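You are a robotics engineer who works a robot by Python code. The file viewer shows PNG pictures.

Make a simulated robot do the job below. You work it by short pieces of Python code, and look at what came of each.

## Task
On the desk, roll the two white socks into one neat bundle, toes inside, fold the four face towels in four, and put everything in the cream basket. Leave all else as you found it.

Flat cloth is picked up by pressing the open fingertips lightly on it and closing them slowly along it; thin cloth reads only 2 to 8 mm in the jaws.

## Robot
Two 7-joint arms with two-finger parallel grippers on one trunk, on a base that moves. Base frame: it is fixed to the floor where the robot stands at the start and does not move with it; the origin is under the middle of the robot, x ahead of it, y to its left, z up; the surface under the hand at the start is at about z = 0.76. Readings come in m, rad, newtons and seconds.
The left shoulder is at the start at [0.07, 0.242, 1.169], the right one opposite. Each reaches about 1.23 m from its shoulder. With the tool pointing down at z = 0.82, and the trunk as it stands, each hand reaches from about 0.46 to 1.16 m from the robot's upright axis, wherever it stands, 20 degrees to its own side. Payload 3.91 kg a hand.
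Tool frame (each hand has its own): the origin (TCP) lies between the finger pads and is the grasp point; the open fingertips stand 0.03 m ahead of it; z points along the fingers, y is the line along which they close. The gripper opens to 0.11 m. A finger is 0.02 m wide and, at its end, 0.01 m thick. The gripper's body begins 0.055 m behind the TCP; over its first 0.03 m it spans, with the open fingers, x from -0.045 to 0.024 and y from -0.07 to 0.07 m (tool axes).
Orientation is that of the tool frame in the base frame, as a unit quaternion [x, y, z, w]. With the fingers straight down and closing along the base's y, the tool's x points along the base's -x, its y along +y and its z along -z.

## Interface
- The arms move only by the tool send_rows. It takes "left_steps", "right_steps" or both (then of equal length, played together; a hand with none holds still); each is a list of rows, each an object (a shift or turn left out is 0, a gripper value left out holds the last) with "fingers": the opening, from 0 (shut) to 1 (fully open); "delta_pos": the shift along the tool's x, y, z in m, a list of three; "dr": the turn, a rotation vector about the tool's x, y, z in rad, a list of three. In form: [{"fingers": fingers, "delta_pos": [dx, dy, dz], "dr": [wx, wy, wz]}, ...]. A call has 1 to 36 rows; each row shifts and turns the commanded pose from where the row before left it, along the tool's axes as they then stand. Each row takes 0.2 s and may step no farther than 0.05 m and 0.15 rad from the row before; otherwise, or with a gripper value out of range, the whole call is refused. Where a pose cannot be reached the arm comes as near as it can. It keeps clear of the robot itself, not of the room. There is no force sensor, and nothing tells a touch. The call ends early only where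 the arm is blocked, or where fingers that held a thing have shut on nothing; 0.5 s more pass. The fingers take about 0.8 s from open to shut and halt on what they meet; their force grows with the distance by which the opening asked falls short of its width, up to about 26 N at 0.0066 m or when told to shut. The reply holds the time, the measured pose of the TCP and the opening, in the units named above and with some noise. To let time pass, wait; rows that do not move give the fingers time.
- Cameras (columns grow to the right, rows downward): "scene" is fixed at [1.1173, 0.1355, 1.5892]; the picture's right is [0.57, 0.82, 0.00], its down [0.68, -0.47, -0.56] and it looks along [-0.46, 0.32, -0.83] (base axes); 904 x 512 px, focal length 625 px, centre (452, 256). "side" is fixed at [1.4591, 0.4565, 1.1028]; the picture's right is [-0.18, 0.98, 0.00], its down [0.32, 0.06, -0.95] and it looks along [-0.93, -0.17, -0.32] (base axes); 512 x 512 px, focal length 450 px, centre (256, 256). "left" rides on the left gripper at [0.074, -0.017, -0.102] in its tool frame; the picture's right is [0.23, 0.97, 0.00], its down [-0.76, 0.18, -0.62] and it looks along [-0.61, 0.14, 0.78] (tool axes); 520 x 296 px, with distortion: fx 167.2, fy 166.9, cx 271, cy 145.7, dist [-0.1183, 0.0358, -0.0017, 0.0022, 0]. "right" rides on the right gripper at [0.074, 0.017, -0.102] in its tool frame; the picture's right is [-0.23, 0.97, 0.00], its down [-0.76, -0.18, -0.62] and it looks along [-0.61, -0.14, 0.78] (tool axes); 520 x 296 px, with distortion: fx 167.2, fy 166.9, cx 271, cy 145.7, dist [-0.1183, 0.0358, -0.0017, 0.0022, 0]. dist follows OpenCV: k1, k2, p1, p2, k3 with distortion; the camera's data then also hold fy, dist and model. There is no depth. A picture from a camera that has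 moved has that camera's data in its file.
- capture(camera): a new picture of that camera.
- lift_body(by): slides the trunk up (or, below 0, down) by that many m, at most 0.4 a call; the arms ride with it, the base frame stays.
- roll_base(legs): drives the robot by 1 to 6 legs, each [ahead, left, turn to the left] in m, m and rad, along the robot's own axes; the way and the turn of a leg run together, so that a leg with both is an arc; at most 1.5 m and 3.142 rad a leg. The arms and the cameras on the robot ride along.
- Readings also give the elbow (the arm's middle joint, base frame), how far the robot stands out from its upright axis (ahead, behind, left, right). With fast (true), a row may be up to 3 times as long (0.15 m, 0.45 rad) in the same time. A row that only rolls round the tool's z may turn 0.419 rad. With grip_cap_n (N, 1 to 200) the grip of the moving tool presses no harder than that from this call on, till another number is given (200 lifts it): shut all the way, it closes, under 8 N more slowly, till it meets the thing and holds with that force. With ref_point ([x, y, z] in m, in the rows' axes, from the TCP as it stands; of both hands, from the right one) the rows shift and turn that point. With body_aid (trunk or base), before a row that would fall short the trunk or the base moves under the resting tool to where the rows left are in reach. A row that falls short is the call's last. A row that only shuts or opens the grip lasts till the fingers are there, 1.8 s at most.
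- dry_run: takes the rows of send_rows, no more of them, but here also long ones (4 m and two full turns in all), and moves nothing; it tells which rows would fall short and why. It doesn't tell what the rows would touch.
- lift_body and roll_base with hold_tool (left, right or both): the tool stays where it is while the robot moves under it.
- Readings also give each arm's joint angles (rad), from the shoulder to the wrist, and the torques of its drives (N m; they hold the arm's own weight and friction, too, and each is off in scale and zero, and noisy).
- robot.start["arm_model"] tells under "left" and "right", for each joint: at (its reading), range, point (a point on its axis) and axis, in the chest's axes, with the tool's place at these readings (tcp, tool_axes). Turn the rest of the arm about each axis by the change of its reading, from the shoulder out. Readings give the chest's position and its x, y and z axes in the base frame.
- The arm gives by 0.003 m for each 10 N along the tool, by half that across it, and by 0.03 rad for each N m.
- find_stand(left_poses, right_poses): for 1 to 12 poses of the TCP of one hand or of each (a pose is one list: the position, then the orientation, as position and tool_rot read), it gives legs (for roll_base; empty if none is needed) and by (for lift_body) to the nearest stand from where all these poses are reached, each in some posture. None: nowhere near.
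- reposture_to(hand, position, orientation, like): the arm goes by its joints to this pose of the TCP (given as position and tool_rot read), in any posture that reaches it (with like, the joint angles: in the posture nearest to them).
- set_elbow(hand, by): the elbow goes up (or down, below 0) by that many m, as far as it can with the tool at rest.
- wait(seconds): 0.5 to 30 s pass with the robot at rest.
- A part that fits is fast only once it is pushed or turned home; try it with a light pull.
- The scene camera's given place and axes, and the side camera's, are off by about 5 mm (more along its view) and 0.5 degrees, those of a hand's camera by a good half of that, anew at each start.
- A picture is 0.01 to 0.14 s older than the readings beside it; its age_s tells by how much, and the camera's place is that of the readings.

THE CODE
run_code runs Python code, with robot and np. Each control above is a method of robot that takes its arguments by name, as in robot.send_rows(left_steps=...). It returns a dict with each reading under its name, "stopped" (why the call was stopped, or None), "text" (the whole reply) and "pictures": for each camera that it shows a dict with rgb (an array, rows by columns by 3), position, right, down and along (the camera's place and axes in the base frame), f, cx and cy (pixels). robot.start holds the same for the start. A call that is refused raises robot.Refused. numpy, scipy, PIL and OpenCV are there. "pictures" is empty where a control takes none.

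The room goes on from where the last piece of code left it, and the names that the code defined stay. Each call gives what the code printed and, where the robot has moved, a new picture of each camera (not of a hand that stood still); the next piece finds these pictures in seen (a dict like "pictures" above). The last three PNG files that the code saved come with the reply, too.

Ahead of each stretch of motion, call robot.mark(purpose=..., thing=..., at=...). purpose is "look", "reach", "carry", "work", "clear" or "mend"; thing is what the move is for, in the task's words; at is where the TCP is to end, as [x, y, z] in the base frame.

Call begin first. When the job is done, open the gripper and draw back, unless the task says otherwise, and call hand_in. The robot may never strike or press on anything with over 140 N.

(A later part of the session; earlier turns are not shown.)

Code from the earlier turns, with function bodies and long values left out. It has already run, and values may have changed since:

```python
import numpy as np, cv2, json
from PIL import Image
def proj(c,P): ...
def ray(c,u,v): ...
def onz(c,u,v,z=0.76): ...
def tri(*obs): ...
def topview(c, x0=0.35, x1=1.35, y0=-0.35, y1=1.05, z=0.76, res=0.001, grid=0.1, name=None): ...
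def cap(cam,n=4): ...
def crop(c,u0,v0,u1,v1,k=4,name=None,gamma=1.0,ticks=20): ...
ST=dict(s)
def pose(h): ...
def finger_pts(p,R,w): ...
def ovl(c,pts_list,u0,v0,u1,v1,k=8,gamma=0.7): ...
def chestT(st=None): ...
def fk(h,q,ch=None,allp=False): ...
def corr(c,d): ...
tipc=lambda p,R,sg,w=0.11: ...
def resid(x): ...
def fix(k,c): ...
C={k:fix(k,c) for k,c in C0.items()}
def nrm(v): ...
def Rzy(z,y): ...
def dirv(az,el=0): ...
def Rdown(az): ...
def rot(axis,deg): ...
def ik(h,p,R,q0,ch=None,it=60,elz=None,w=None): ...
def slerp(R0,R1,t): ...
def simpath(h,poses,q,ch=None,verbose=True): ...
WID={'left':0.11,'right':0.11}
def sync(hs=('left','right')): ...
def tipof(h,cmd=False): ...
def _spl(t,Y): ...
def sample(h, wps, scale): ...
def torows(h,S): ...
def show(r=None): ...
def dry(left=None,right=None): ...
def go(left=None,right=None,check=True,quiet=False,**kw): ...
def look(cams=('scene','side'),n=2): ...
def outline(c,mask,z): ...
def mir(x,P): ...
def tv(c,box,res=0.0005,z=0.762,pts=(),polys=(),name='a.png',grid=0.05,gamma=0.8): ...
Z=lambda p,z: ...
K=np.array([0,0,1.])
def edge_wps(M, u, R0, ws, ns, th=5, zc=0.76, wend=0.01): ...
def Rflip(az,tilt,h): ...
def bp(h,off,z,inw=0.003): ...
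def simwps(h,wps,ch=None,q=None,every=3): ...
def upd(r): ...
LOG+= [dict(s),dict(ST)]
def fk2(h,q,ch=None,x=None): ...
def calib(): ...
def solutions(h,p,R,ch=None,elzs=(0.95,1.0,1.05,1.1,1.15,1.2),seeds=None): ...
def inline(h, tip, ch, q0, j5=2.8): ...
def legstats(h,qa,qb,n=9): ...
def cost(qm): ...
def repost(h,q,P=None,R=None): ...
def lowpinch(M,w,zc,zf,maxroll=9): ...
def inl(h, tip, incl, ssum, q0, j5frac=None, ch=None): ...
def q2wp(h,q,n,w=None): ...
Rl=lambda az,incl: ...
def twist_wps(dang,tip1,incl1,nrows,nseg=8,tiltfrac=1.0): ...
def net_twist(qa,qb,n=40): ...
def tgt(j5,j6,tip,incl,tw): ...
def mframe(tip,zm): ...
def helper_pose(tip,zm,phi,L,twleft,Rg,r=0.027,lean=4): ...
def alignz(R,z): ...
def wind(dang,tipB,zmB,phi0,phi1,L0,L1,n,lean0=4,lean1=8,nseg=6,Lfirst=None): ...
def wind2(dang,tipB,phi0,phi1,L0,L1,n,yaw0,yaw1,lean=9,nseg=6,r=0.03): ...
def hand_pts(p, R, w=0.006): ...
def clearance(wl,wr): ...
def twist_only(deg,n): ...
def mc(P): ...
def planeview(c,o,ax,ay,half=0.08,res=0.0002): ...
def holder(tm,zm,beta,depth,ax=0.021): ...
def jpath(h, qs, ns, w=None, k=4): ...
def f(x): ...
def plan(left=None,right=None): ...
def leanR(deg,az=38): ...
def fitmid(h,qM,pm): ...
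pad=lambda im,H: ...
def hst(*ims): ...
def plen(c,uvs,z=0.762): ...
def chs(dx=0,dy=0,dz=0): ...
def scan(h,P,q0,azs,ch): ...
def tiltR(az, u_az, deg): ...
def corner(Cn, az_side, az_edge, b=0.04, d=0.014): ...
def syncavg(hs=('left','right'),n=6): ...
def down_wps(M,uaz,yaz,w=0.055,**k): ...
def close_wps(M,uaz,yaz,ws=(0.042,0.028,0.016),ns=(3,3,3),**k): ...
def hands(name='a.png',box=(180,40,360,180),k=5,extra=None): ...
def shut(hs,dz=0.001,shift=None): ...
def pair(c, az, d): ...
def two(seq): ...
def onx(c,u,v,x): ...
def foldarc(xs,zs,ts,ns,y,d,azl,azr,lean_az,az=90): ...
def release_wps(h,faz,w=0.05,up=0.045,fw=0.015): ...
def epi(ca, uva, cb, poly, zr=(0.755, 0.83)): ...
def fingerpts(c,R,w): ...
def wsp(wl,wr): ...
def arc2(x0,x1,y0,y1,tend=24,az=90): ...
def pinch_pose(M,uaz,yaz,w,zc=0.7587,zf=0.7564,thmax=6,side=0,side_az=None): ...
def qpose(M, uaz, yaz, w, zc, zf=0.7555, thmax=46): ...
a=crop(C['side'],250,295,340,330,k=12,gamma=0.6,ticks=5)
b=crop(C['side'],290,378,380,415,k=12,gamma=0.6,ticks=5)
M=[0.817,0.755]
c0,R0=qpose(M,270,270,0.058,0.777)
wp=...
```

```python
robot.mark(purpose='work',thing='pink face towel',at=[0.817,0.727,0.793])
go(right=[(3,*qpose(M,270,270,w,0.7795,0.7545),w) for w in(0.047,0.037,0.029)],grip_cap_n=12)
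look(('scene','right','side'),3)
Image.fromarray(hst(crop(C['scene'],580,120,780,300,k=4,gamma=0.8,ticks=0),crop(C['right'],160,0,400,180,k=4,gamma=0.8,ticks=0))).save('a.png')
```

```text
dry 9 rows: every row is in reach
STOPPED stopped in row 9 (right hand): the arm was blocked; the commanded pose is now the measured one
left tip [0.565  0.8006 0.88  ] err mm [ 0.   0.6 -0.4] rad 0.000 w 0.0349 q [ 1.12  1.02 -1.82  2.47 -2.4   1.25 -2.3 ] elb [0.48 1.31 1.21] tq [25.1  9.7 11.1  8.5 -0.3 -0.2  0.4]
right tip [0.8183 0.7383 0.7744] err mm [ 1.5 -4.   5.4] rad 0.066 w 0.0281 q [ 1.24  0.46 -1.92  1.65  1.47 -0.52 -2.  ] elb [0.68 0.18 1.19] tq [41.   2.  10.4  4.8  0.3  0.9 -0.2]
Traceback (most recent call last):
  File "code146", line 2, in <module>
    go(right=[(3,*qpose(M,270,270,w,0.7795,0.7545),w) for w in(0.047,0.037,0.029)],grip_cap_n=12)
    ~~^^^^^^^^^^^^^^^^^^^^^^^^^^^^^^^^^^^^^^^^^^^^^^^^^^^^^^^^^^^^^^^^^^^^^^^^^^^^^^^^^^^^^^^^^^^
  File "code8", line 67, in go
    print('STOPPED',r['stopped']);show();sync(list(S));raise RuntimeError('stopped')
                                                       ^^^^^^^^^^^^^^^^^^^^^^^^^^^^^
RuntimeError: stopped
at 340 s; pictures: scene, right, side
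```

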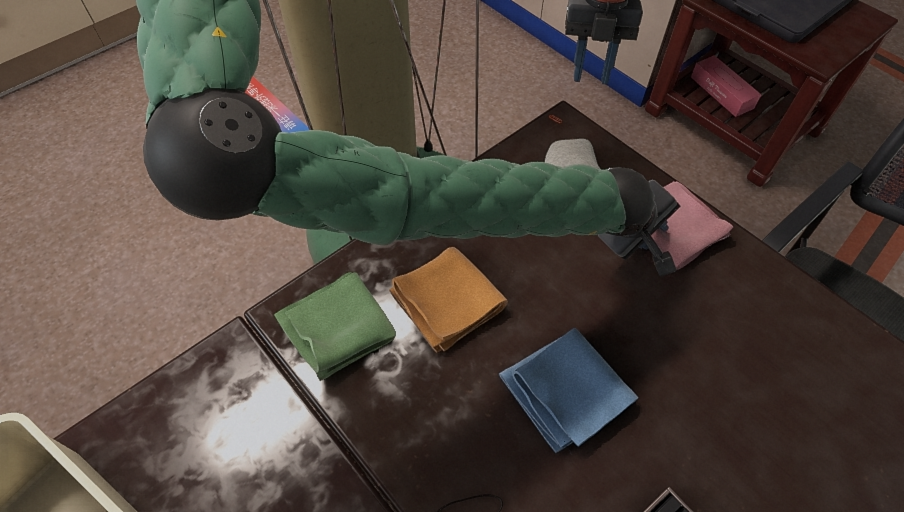

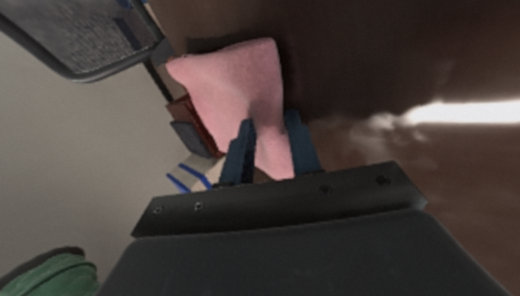

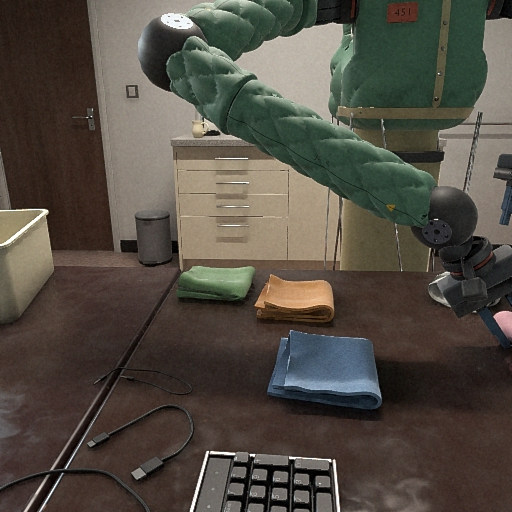

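```python
look(('scene','right','side'),4)
Image.fromarray(hst(crop(C['side'],440,270,512,370,k=8,gamma=0.7,ticks=0),crop(C['right'],200,20,360,190,k=5,gamma=0.8,ticks=0))).save('a.png')
p,R=pose('right');print(np.degrees(np.arccos(-R[2,2])),np.round(R,3));print(np.round(fingerpts(tipof('right'),R,ST['right_grip_width']),4))
print(LOG[-1].get('text','')[:1500] if 'text' in LOG[-1] else LOG[-1].keys())
crop(C['scene'],580,140,760,290,k=5,gamma=0.8,ticks=0,name='b.png')
```

```text
36.10950895552565 [[ 1.     0.006 -0.006]
 [ 0.009 -0.808  0.589]
 [-0.001 -0.589 -0.808]]
[[0.8082 0.7495 0.7827]
 [0.8282 0.7497 0.7826]
 [0.8082 0.7576 0.7885]
 [0.8282 0.7578 0.7885]
 [0.8084 0.7268 0.7661]
 [0.8284 0.727  0.7661]
 [0.8085 0.7188 0.7602]
 [0.8285 0.7189 0.7602]]
time: 0.0
left_position: [0.4814, 0.5066, 0.936]
left_tool_rot: [-0.001, 1.0, 0.0, -0.001]
left_grip_width: 0.11
left_joint angles: [-0.429, 1.351, 0.457, 2.328, 1.431, -1.719, 0.654]
left_joint torques: [12.24, 33.88, 16.19, 0.35, -0.09, 0.06, 0.35]
left_elbow: [0.058, 0.774, 1.063]
right_position: [0.8562, 0.0244, 0.912]
right_tool_rot: [0.001, 1.0, -0.001, -0.001]
right_grip_width: 0.11
right_joint angles: [1.325, 0.353, -1.319, 1.466, 1.318, -1.7, 1.066]
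right_joint torques: [52.2, 3.31, 12.23, 3.73, 0.54, -0.03, -0.1]
right_elbow: [0.576, -0.396, 1.052]
trunk travel left (down, up): [-0.614, 0.326]
robot x, y, heading: [-0.0032, 0.001, -0.001]
stands out: [0.92, 0.27, 0.87, 0.48]
chest position: [0.0094, 0.0043, 1.1686]
chest axes: [[1.0, -0.0003, -0.008], [0.0003, 1.0, -0.0037], [0.008, 0.0037, 1.0]]
at 340 s; pictures: a.png, b.png
```

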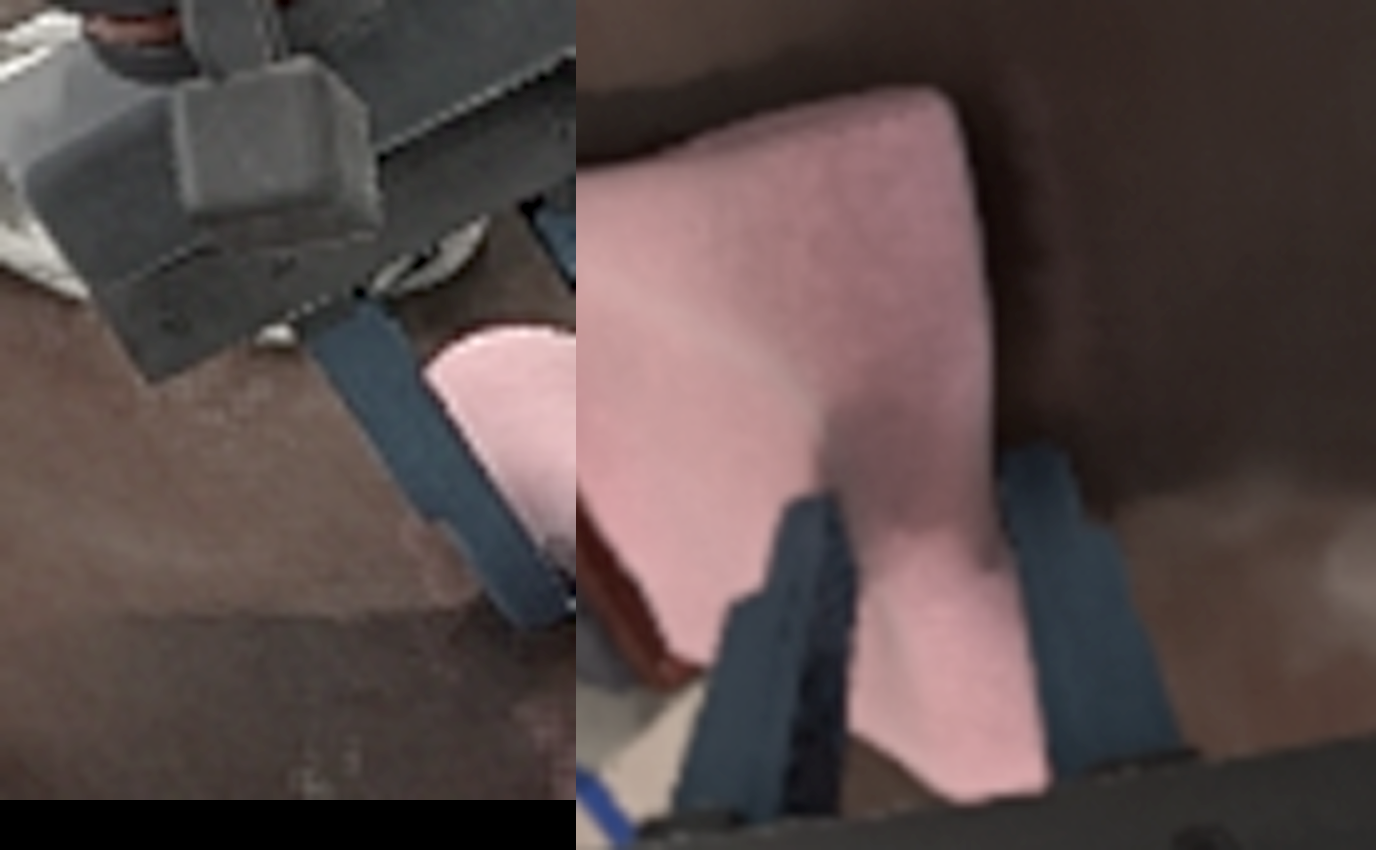

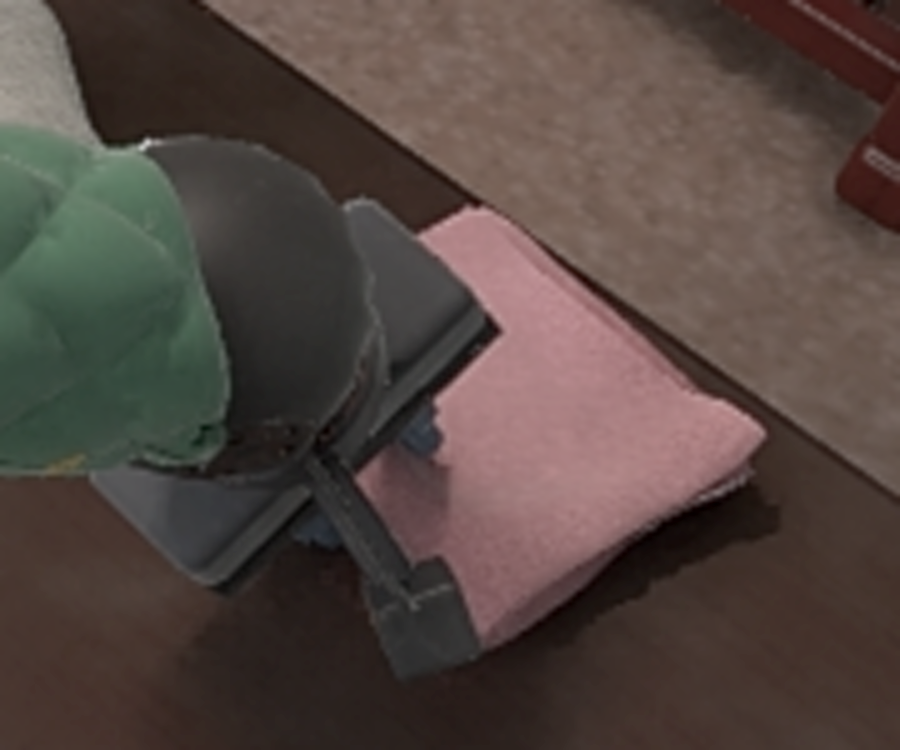

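```python
sync(['right']);WID['right']=0.028
p=tipof('right',True)
go(right=[(2,p+[0,0.002,0.001],None,0.018),(1,p+[0,0.002,0.002],None,0.0),(3,None,None,0.0)],check=False,grip_cap_n=12)
look(('scene','right','side'),3)
Image.fromarray(hst(crop(C['side'],440,270,512,370,k=8,gamma=0.7,ticks=0),crop(C['right'],200,20,360,190,k=5,gamma=0.8,ticks=0))).save('a.png')
```

```text
left tip [0.565  0.7997 0.8801] err mm [ 0.  -0.3 -0.3] rad 0.000 w 0.0349 q [ 1.11  1.01 -1.82  2.47 -2.4   1.25 -2.29] elb [0.48 1.31 1.21] tq [25.6 10.3 10.8  8.4 -0.2 -0.1  0.4]
right tip [0.8189 0.7397 0.776 ] err mm [ 0.6 -0.8 -0.6] rad 0.011 w 0.0104 q [ 1.24  0.46 -1.91  1.65  1.48 -0.52 -2.02] elb [0.68 0.18 1.18] tq [44.6  5.6 10.8  3.9  0.6  0.3 -0.1]
at 342 s; pictures: scene, right, side, a.png
```

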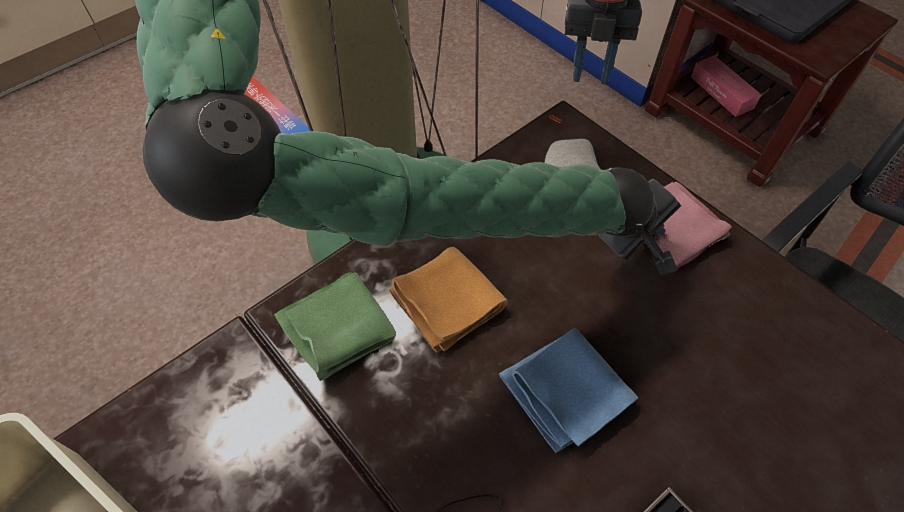

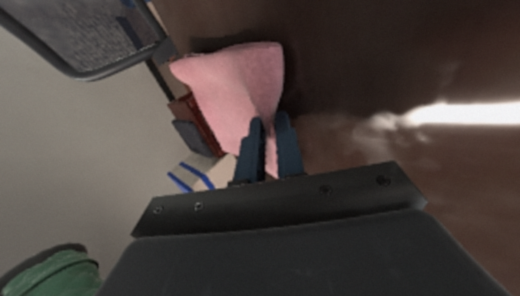

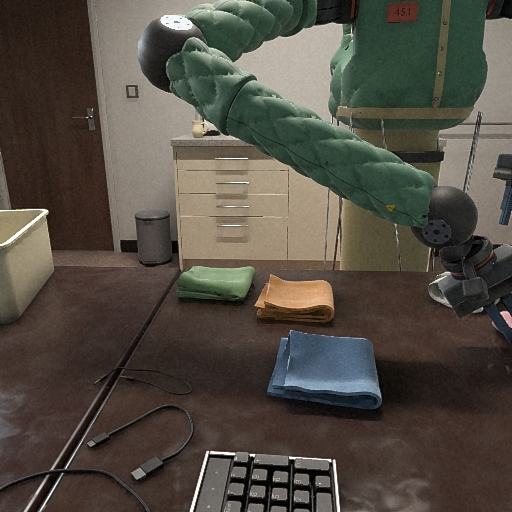

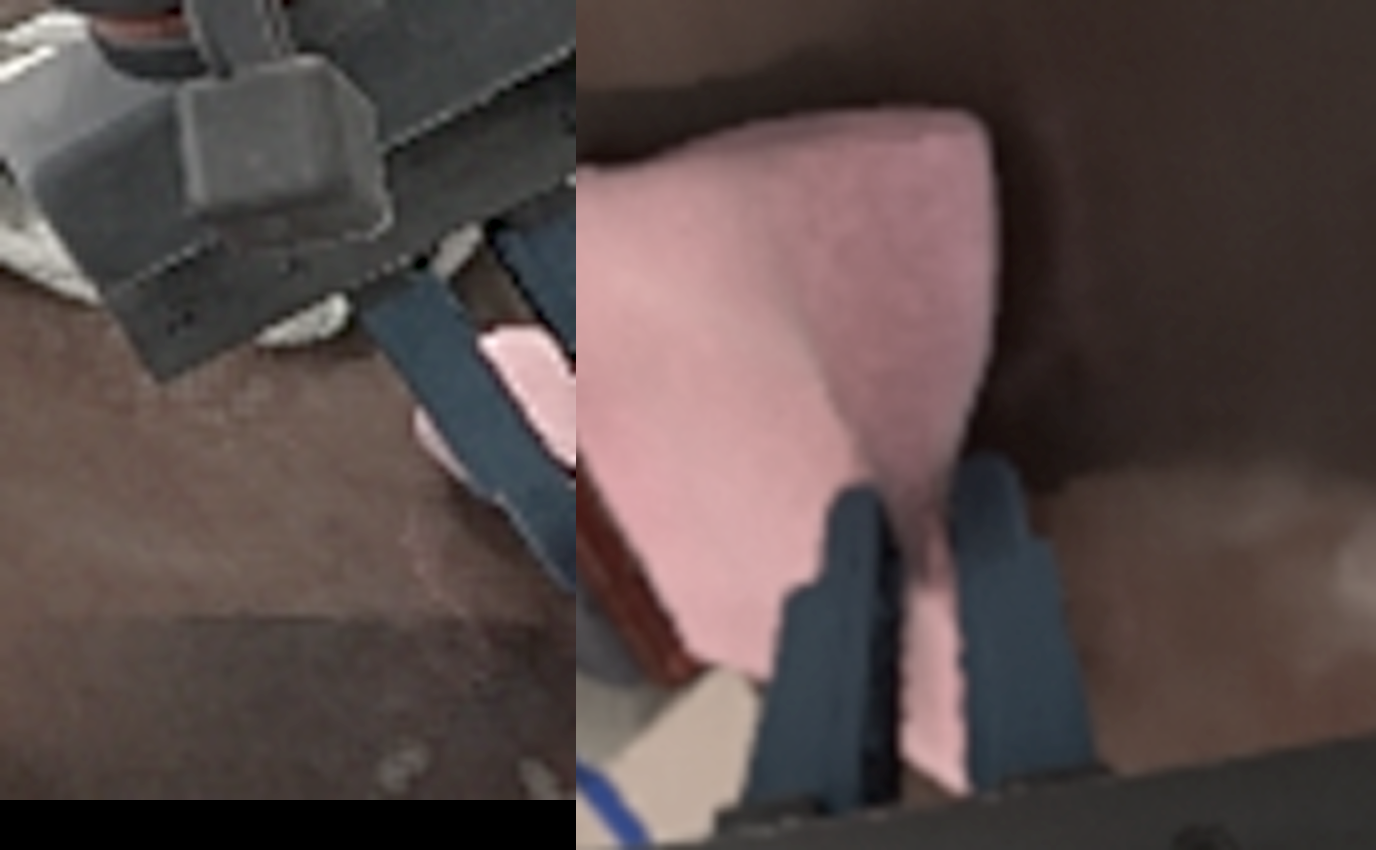

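```python
robot.mark(purpose='carry',thing='pink face towel',at=[0.82,0.74,0.93])
p=tipof('right',True)
go(right=[(3,p+[0,0.003,0.035],tiltR(270,90,34),None),(4,p+[0,0.008,0.105],tiltR(270,90,22),None)])
look(('scene','right','side','left'),3)
Image.fromarray(hst(crop(C['scene'],580,120,780,300,k=4,gamma=0.8,ticks=0),crop(C['right'],160,0,400,180,k=4,gamma=0.8,ticks=0))).save('a.png')
Image.fromarray(hst(crop(C['left'],260,100,400,220,k=6,gamma=0.8,ticks=0))).save('b.png')
```

```text
dry 7 rows: every row is in reach
left tip [0.5649 0.7997 0.8801] err mm [-0.1 -0.3 -0.3] rad 0.000 w 0.0349 q [ 1.11  1.01 -1.82  2.47 -2.4   1.25 -2.29] elb [0.48 1.31 1.21] tq [25.5 10.  11.4  7.8 -0.2  0.1  0.5]
right tip [0.8177 0.7464 0.8815] err mm [-0.6 -2.   0.1] rad 0.005 w 0.0092 q [ 1.45  0.4  -1.94  1.78  1.42 -0.8  -1.73] elb [0.71 0.21 1.29] tq [47.1  4.4 11.6  1.3  0.4  0.6 -0.1]
at 344 s; pictures: scene, right, side, a.png, b.png
```

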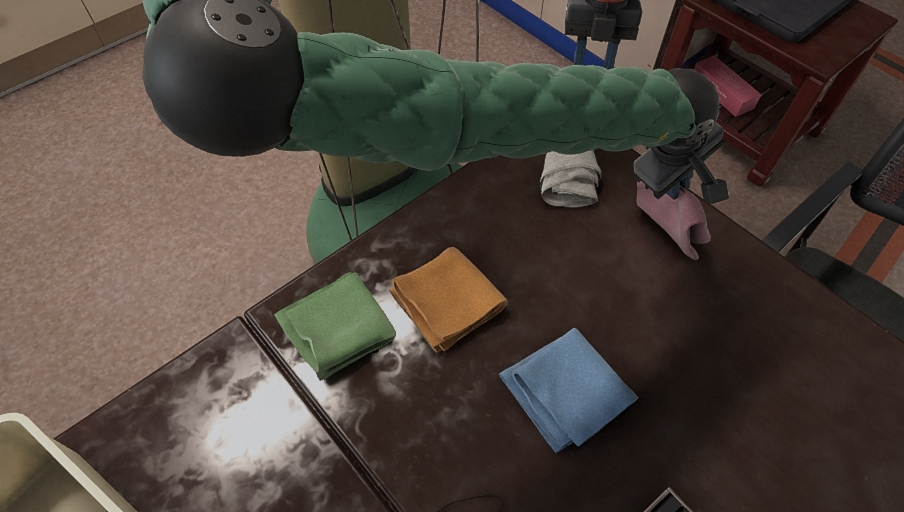

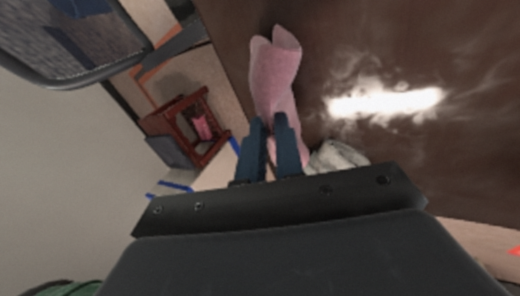

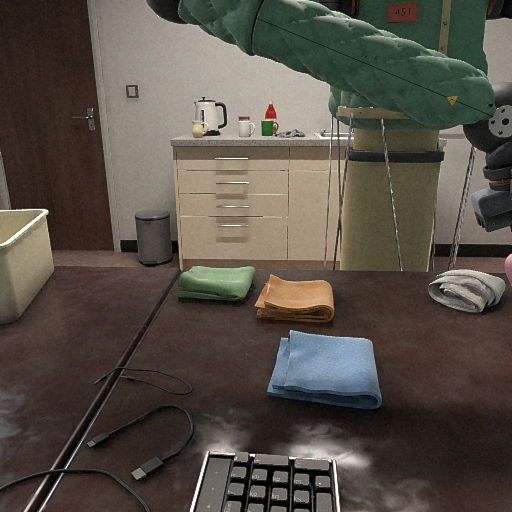

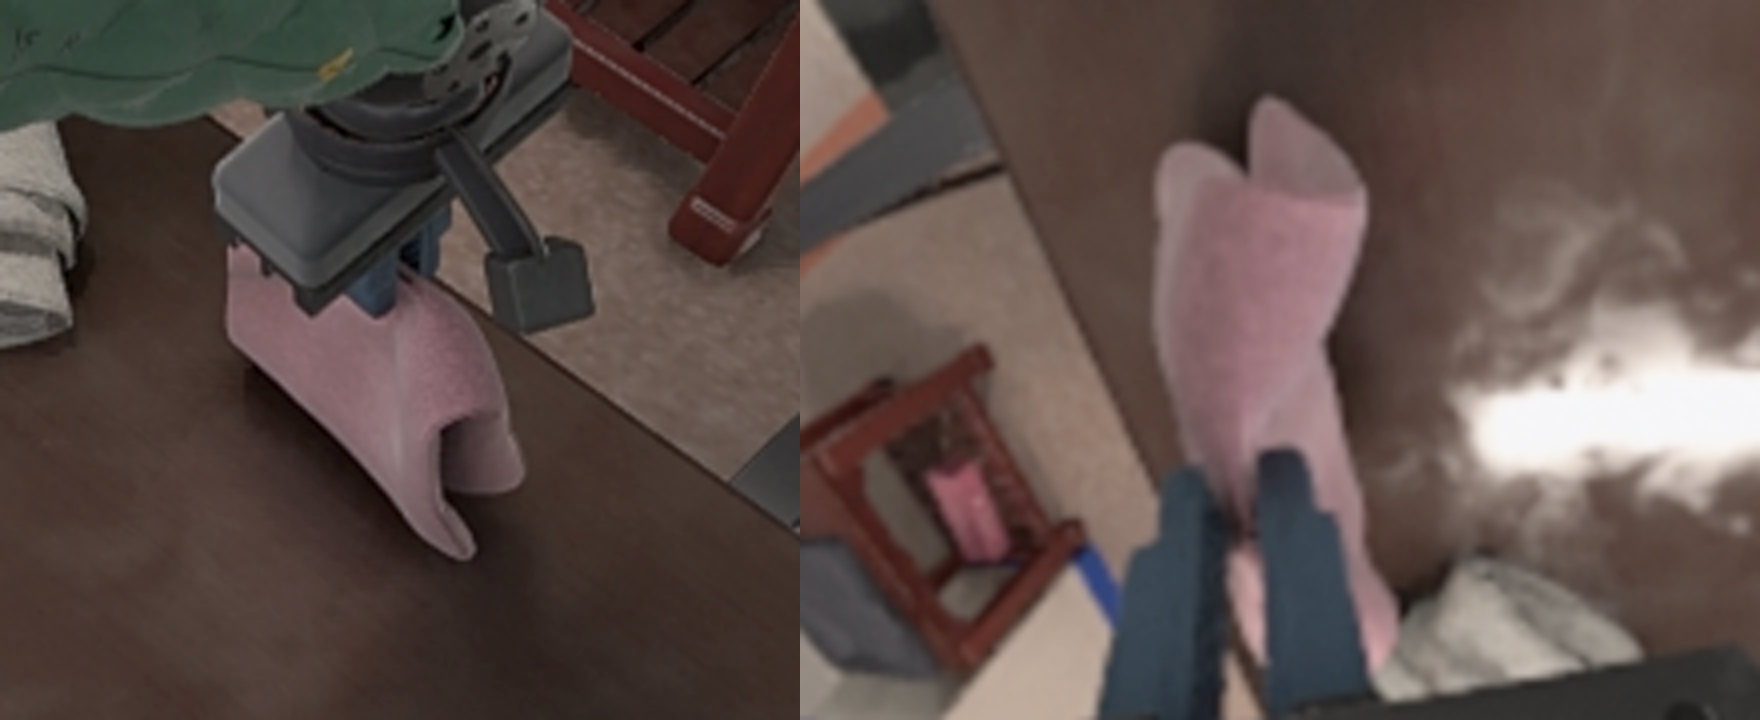

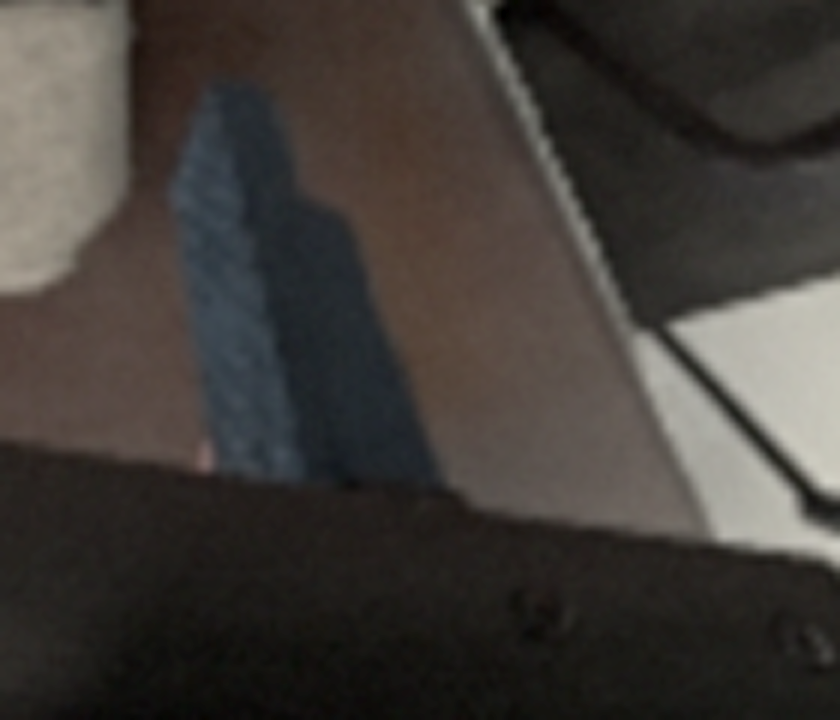

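```python
look(('scene','right'),6)
a=crop(C['scene'],620,160,730,275,k=8,gamma=0.65,ticks=10);b=crop(C['right'],225,10,335,185,k=5,gamma=0.7,ticks=10)
Image.fromarray(hst(a,b)).save('a.png')
print(tri((C['scene'],696.5,259),(C['right'],277,24)))
print(tri((C['scene'],710,240),(C['right'],256,36)))
print(tri((C['scene'],690.5,226),(C['right'],301,48)))
for y in(0.72,0.735,0.75):
    d=ray(C['scene'],637,204);P=C['scene']['position']+d*(y-C['scene']['position'][1])/d[1];print(np.round(P,3))
```

```text
(array([0.88550358, 0.76822553, 0.76297237]), array([0.0012, 0.0012]))
(array([0.88122977, 0.78381007, 0.7981206 ]), array([0.0004, 0.0004]))
(array([0.87386611, 0.71033551, 0.8825802 ]), array([0.0005, 0.0005]))
[0.778 0.72  0.825]
[0.769 0.735 0.806]
[0.76  0.75  0.786]
at 344 s; pictures: a.png
```

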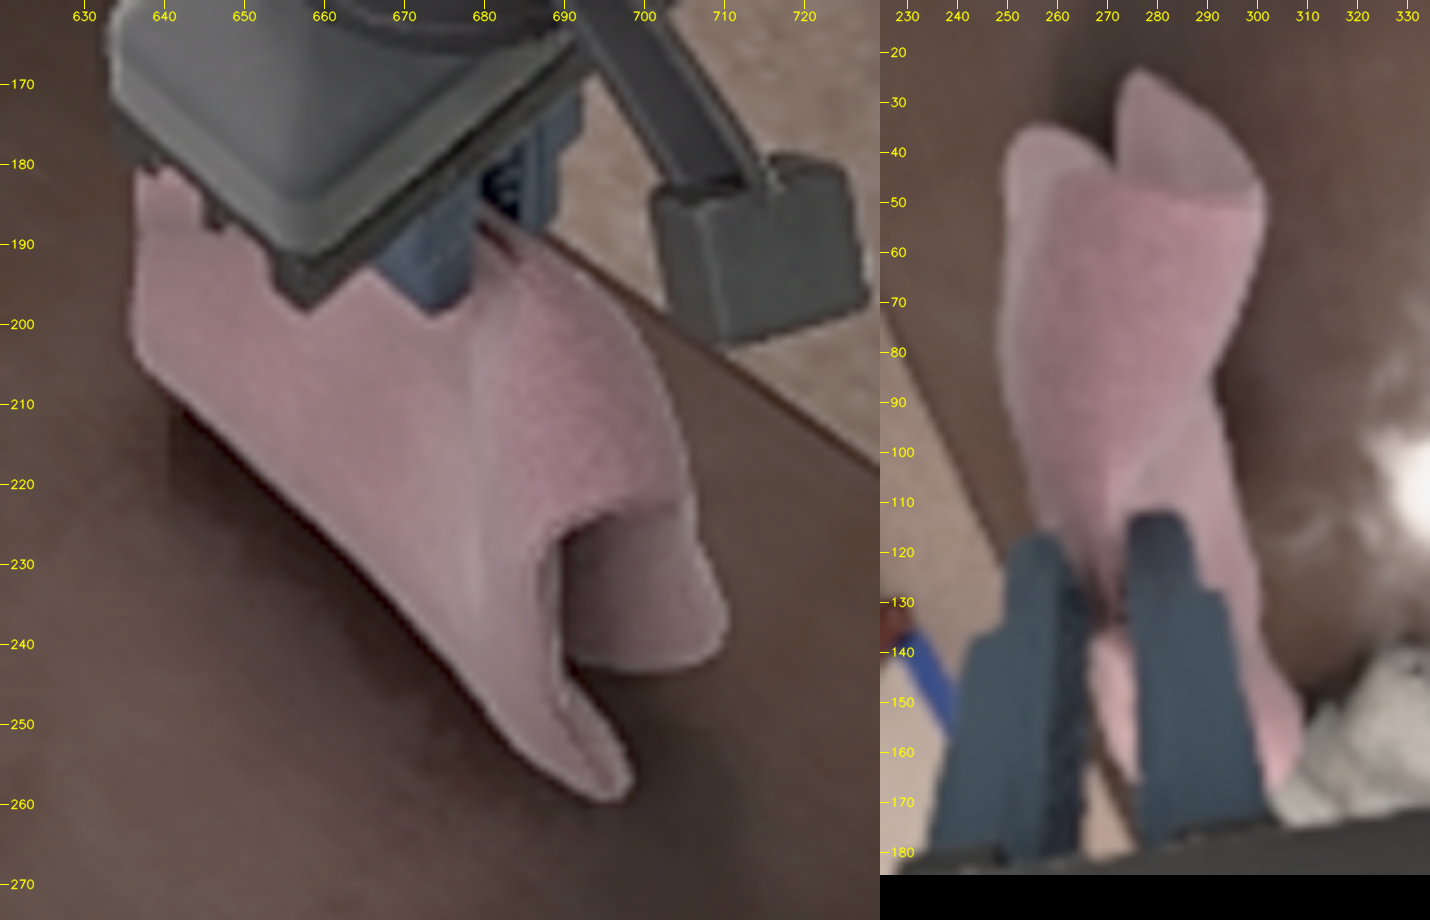

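```python
sync(['right'])
def Rq(uaz,deg): return tiltR(uaz,uaz+180,deg)
wp=[(5,[0.82,0.66,0.97],Rq(255,20),None),(10,[0.84,0.25,1.06],Rq(185,18),None),(10,[0.81,-0.17,1.08],Rq(120,18),None),(5,[0.81,-0.28,1.07],Rq(108.5,18),None)]
q,wst=simwps('right',wp)
for tp,dg in [([0.83,-0.345,0.89],15),([0.813,-0.30,0.79],25),([0.813,-0.30,0.79],35),([0.775,-0.19,0.78],0)]:
    R=Rq(108.5,dg);print(tp,dg,[np.round(x,2) for x in ik('right',np.array(tp)-0.03*R[:,2],R,q)])
dry(right=wp)
print(ST['stands out'],ST['robot x, y, heading'])
```

```text
right 2 [0.82 0.69 0.96] [ 1.52  0.49 -1.93  1.88  1.4  -0.85 -1.57] err 0.000 elb [0.71 0.17 1.32]
right 5 [0.82 0.62 1.01] [ 1.59  0.63 -1.93  1.99  1.36 -0.9  -1.37] err 0.000 elb [0.68 0.1  1.35]
right 8 [0.82 0.51 1.04] [ 1.65  0.83 -1.94  2.09  1.3  -0.96 -1.11] err 0.000 elb [0.61 0.02 1.37]
right 11 [0.83 0.38 1.07] [ 1.7   1.05 -1.95  2.13  1.27 -1.05 -0.87] err 0.000 elb [ 0.52 -0.06  1.38]
right 14 [0.83 0.25 1.09] [ 1.74  1.23 -1.95  2.11  1.26 -1.14 -0.7 ] err 0.000 elb [ 0.43 -0.11  1.38]
right 17 [0.82 0.12 1.1 ] [ 1.77  1.38 -1.95  2.03  1.25 -1.21 -0.54] err 0.000 elb [ 0.36 -0.14  1.37]
right 20 [ 0.81 -0.02  1.1 ] [ 1.79  1.49 -1.94  1.9   1.25 -1.28 -0.4 ] err 0.000 elb [ 0.3  -0.15  1.36]
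right 23 [ 0.81 -0.13  1.11] [ 1.8   1.53 -1.93  1.73  1.26 -1.32 -0.32] err 0.000 elb [ 0.28 -0.15  1.36]
right 26 [ 0.81 -0.22  1.11] [ 1.79  1.52 -1.94  1.56  1.28 -1.31 -0.31] err 0.000 elb [ 0.29 -0.15  1.36]
right 29 [ 0.81 -0.27  1.1 ] [ 1.78  1.49 -1.95  1.43  1.31 -1.29 -0.32] err 0.000 elb [ 0.3  -0.15  1.36]
[0.83, -0.345, 0.89] 15 [array([ 1.52,  1.29, -2.08,  1.05,  1.61, -0.93, -0.49]), np.float64(0.0), array([ 0.4 , -0.12,  1.33])]
[0.813, -0.3, 0.79] 25 [array([ 1.42,  1.26, -2.17,  1.19,  1.26, -0.74, -0.06]), np.float64(0.0), array([ 0.41, -0.12,  1.31])]
[0.813, -0.3, 0.79] 35 [array([ 1.41,  1.26, -2.2 ,  1.26,  0.93, -0.76,  0.24]), np.float64(0.0), array([ 0.41, -0.12,  1.31])]
[0.775, -0.19, 0.78] 0 [array([ 1.43,  1.3 , -2.15,  1.28,  1.78, -0.87, -0.4 ]), np.float64(0.0), array([ 0.39, -0.12,  1.32])]
dry 31 rows: every row is in reach
[0.78, 0.27, 0.77, 0.51] [0.1338, 0.6237, 0.013]
at 344 s; pictures: scene, side
```

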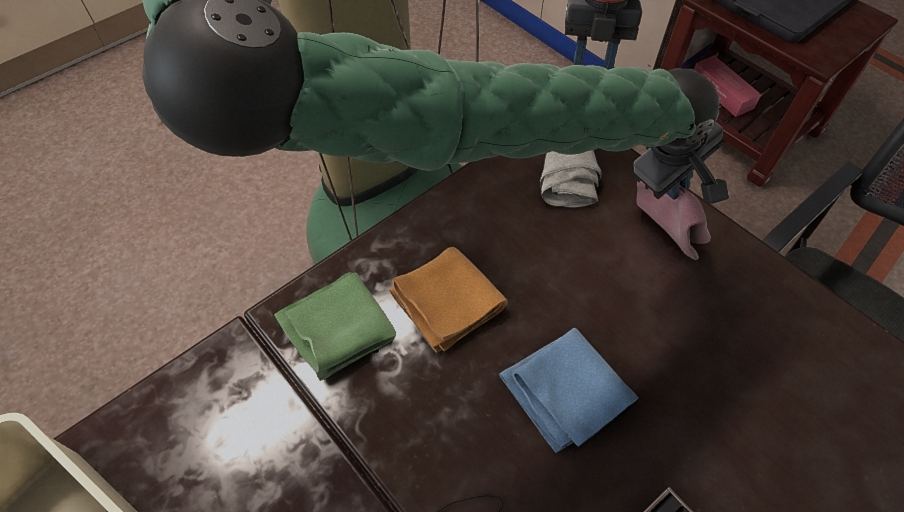

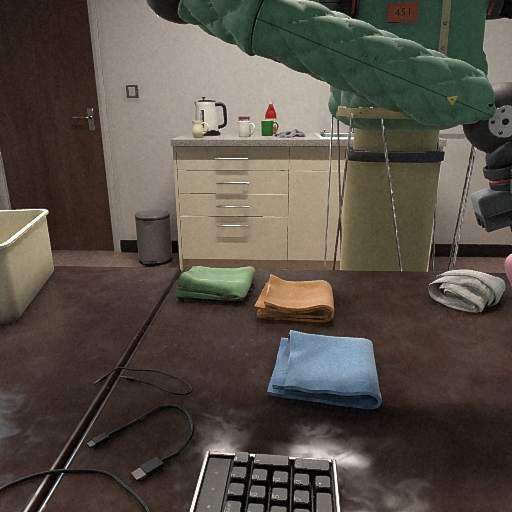

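```python
robot.mark(purpose='carry',thing='pink face towel',at=[0.81,-0.27,1.10])
go(right=[(4,[0.82,0.69,0.945],Rq(260,20),None),(10,[0.835,0.30,1.04],Rq(195,18),None)])
look(('scene','right','side'),3)
uv=proj(C['side'],tipof('right')).astype(int);a=crop(C['side'],max(uv[0]-70,0),uv[1]-40,uv[0]+70,uv[1]+110,k=6,gamma=0.8,ticks=0)
Image.fromarray(hst(a,crop(C['right'],180,0,380,180,k=5,gamma=0.8,ticks=0))).save('a.png');CA=dict(C)
```

```text
dry 15 rows: every row is in reach
left tip [0.5652 0.7981 0.88  ] err mm [ 0.2 -1.9 -0.3] rad 0.003 w 0.0349 q [ 1.11  1.02 -1.82  2.47 -2.4   1.24 -2.3 ] elb [0.48 1.31 1.21] tq [26.1 10.1 11.   8.5 -0.3  0.   0.4]
right tip [0.8352 0.2979 1.0365] err mm [ 0.3 -2.4 -3.5] rad 0.011 w 0.0088 q [ 1.68  1.17 -1.93  2.12  1.25 -1.08 -0.79] elb [ 0.45 -0.1   1.38] tq [31.  -1.6 11.4 -1.   0.1  0.4 -0.1]
at 349 s; pictures: scene, right, side, a.png
```

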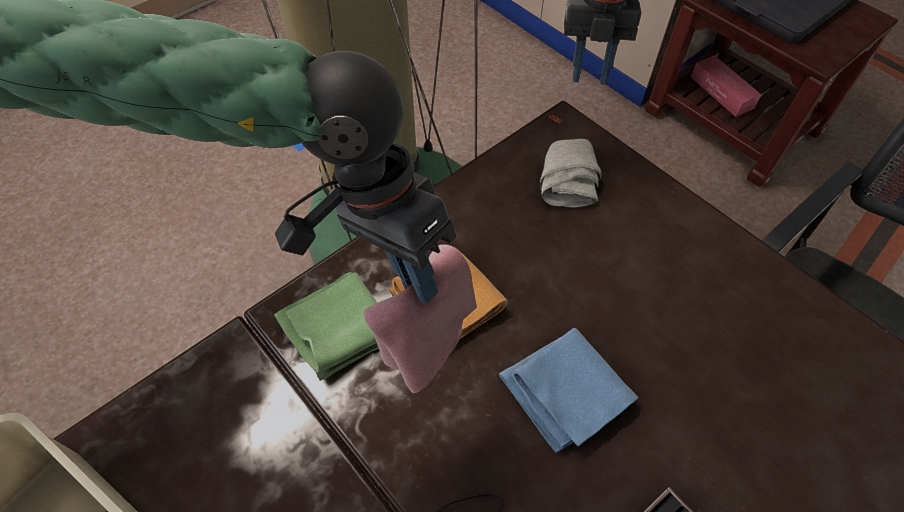

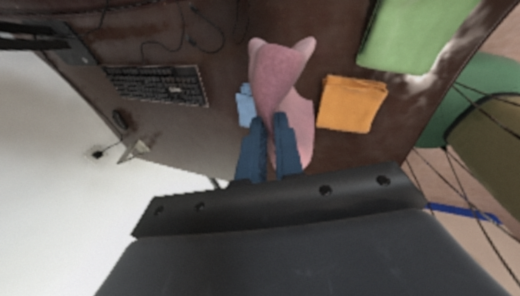

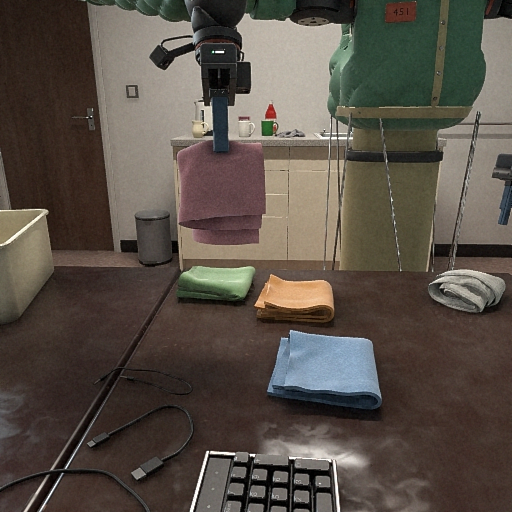

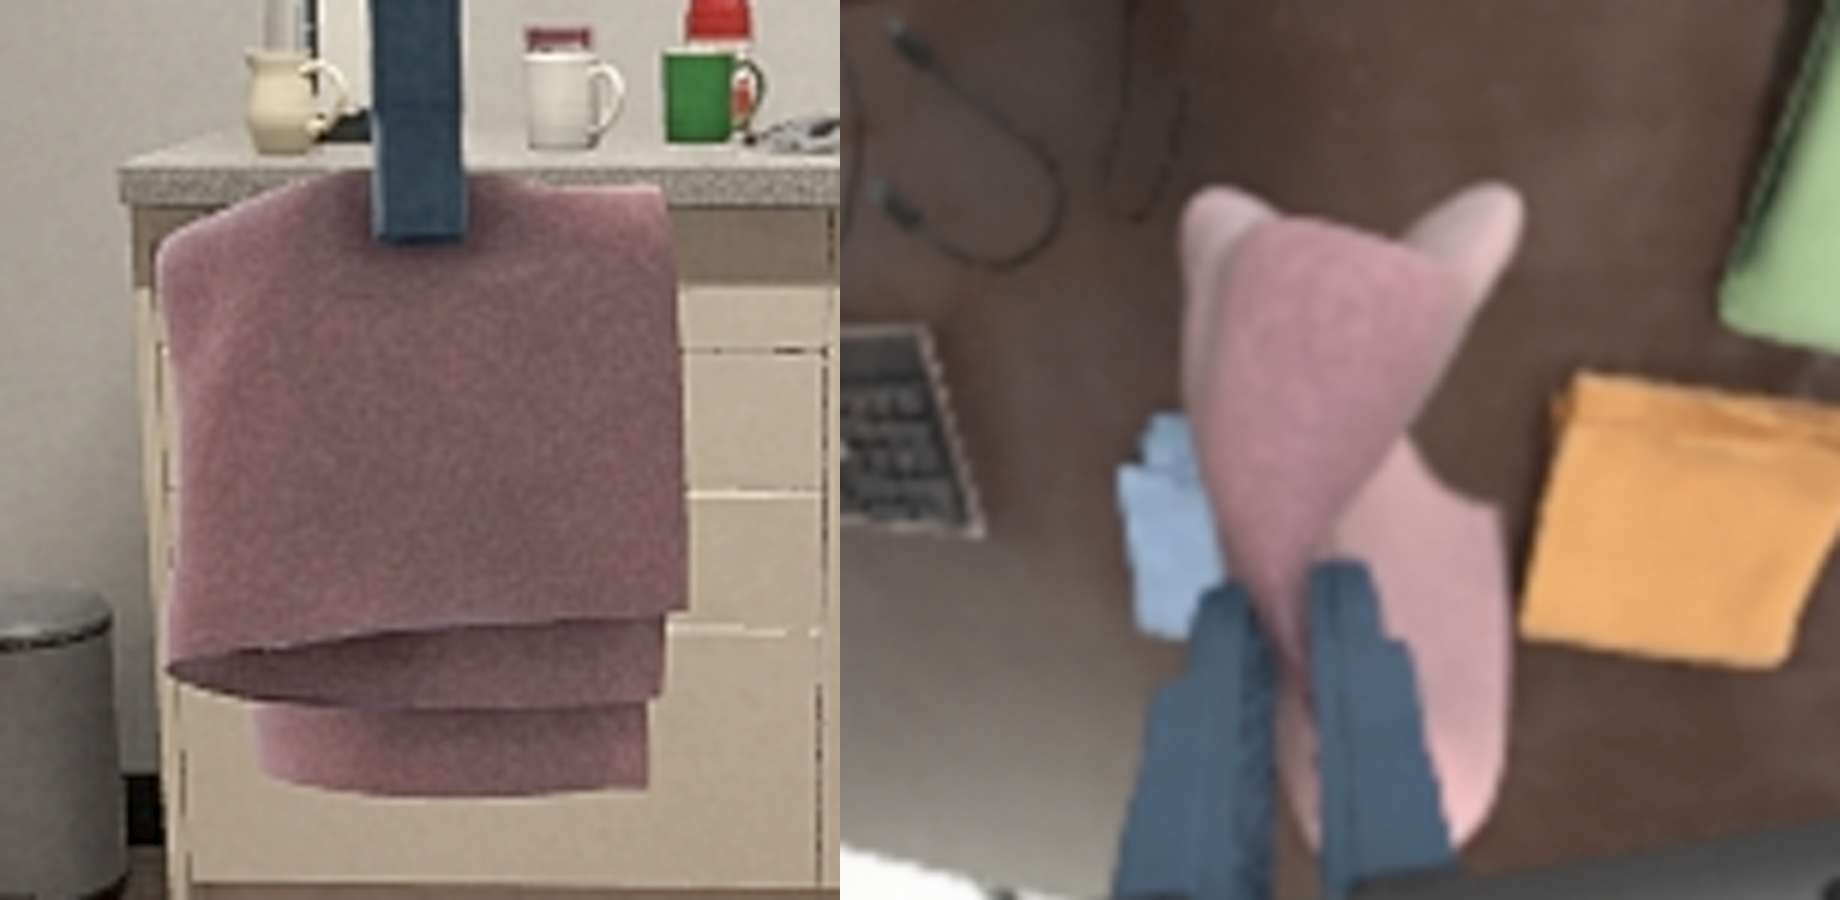

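```python
go(right=[(8,[0.825,-0.05,1.085],Rq(135,18),None),(7,[0.815,-0.30,1.075],Rq(108.5,16),None)])
look(('scene','right','side'),4)
Image.fromarray(cv2.resize(C['right']['rgb'],None,fx=3,fy=3,interpolation=cv2.INTER_CUBIC)).save('a.png');CK1=dict(C)
tv(C['right'],(0.55,1.05,-0.55,0.0),res=0.0006,z=0.90,grid=0.05,name='b.png')
```

```text
dry 16 rows: every row is in reach
left tip [0.5651 0.7978 0.8803] err mm [ 0.  -2.3 -0.1] rad 0.004 w 0.0349 q [ 1.12  1.02 -1.82  2.46 -2.4   1.24 -2.3 ] elb [0.48 1.32 1.22] tq [26.3 10.4 11.4  8.2 -0.2 -0.1  0.3]
right tip [ 0.8139 -0.3008  1.069 ] err mm [-1.2 -1.  -5.9] rad 0.010 w 0.0087 q [ 1.71  1.47 -1.87  1.35  1.36 -1.3  -0.38] elb [ 0.3  -0.15  1.36] tq [24.6 -4.2 12.3 -4.3 -0.   0.2 -0. ]
at 354 s; pictures: scene, right, side, a.png, b.png
```

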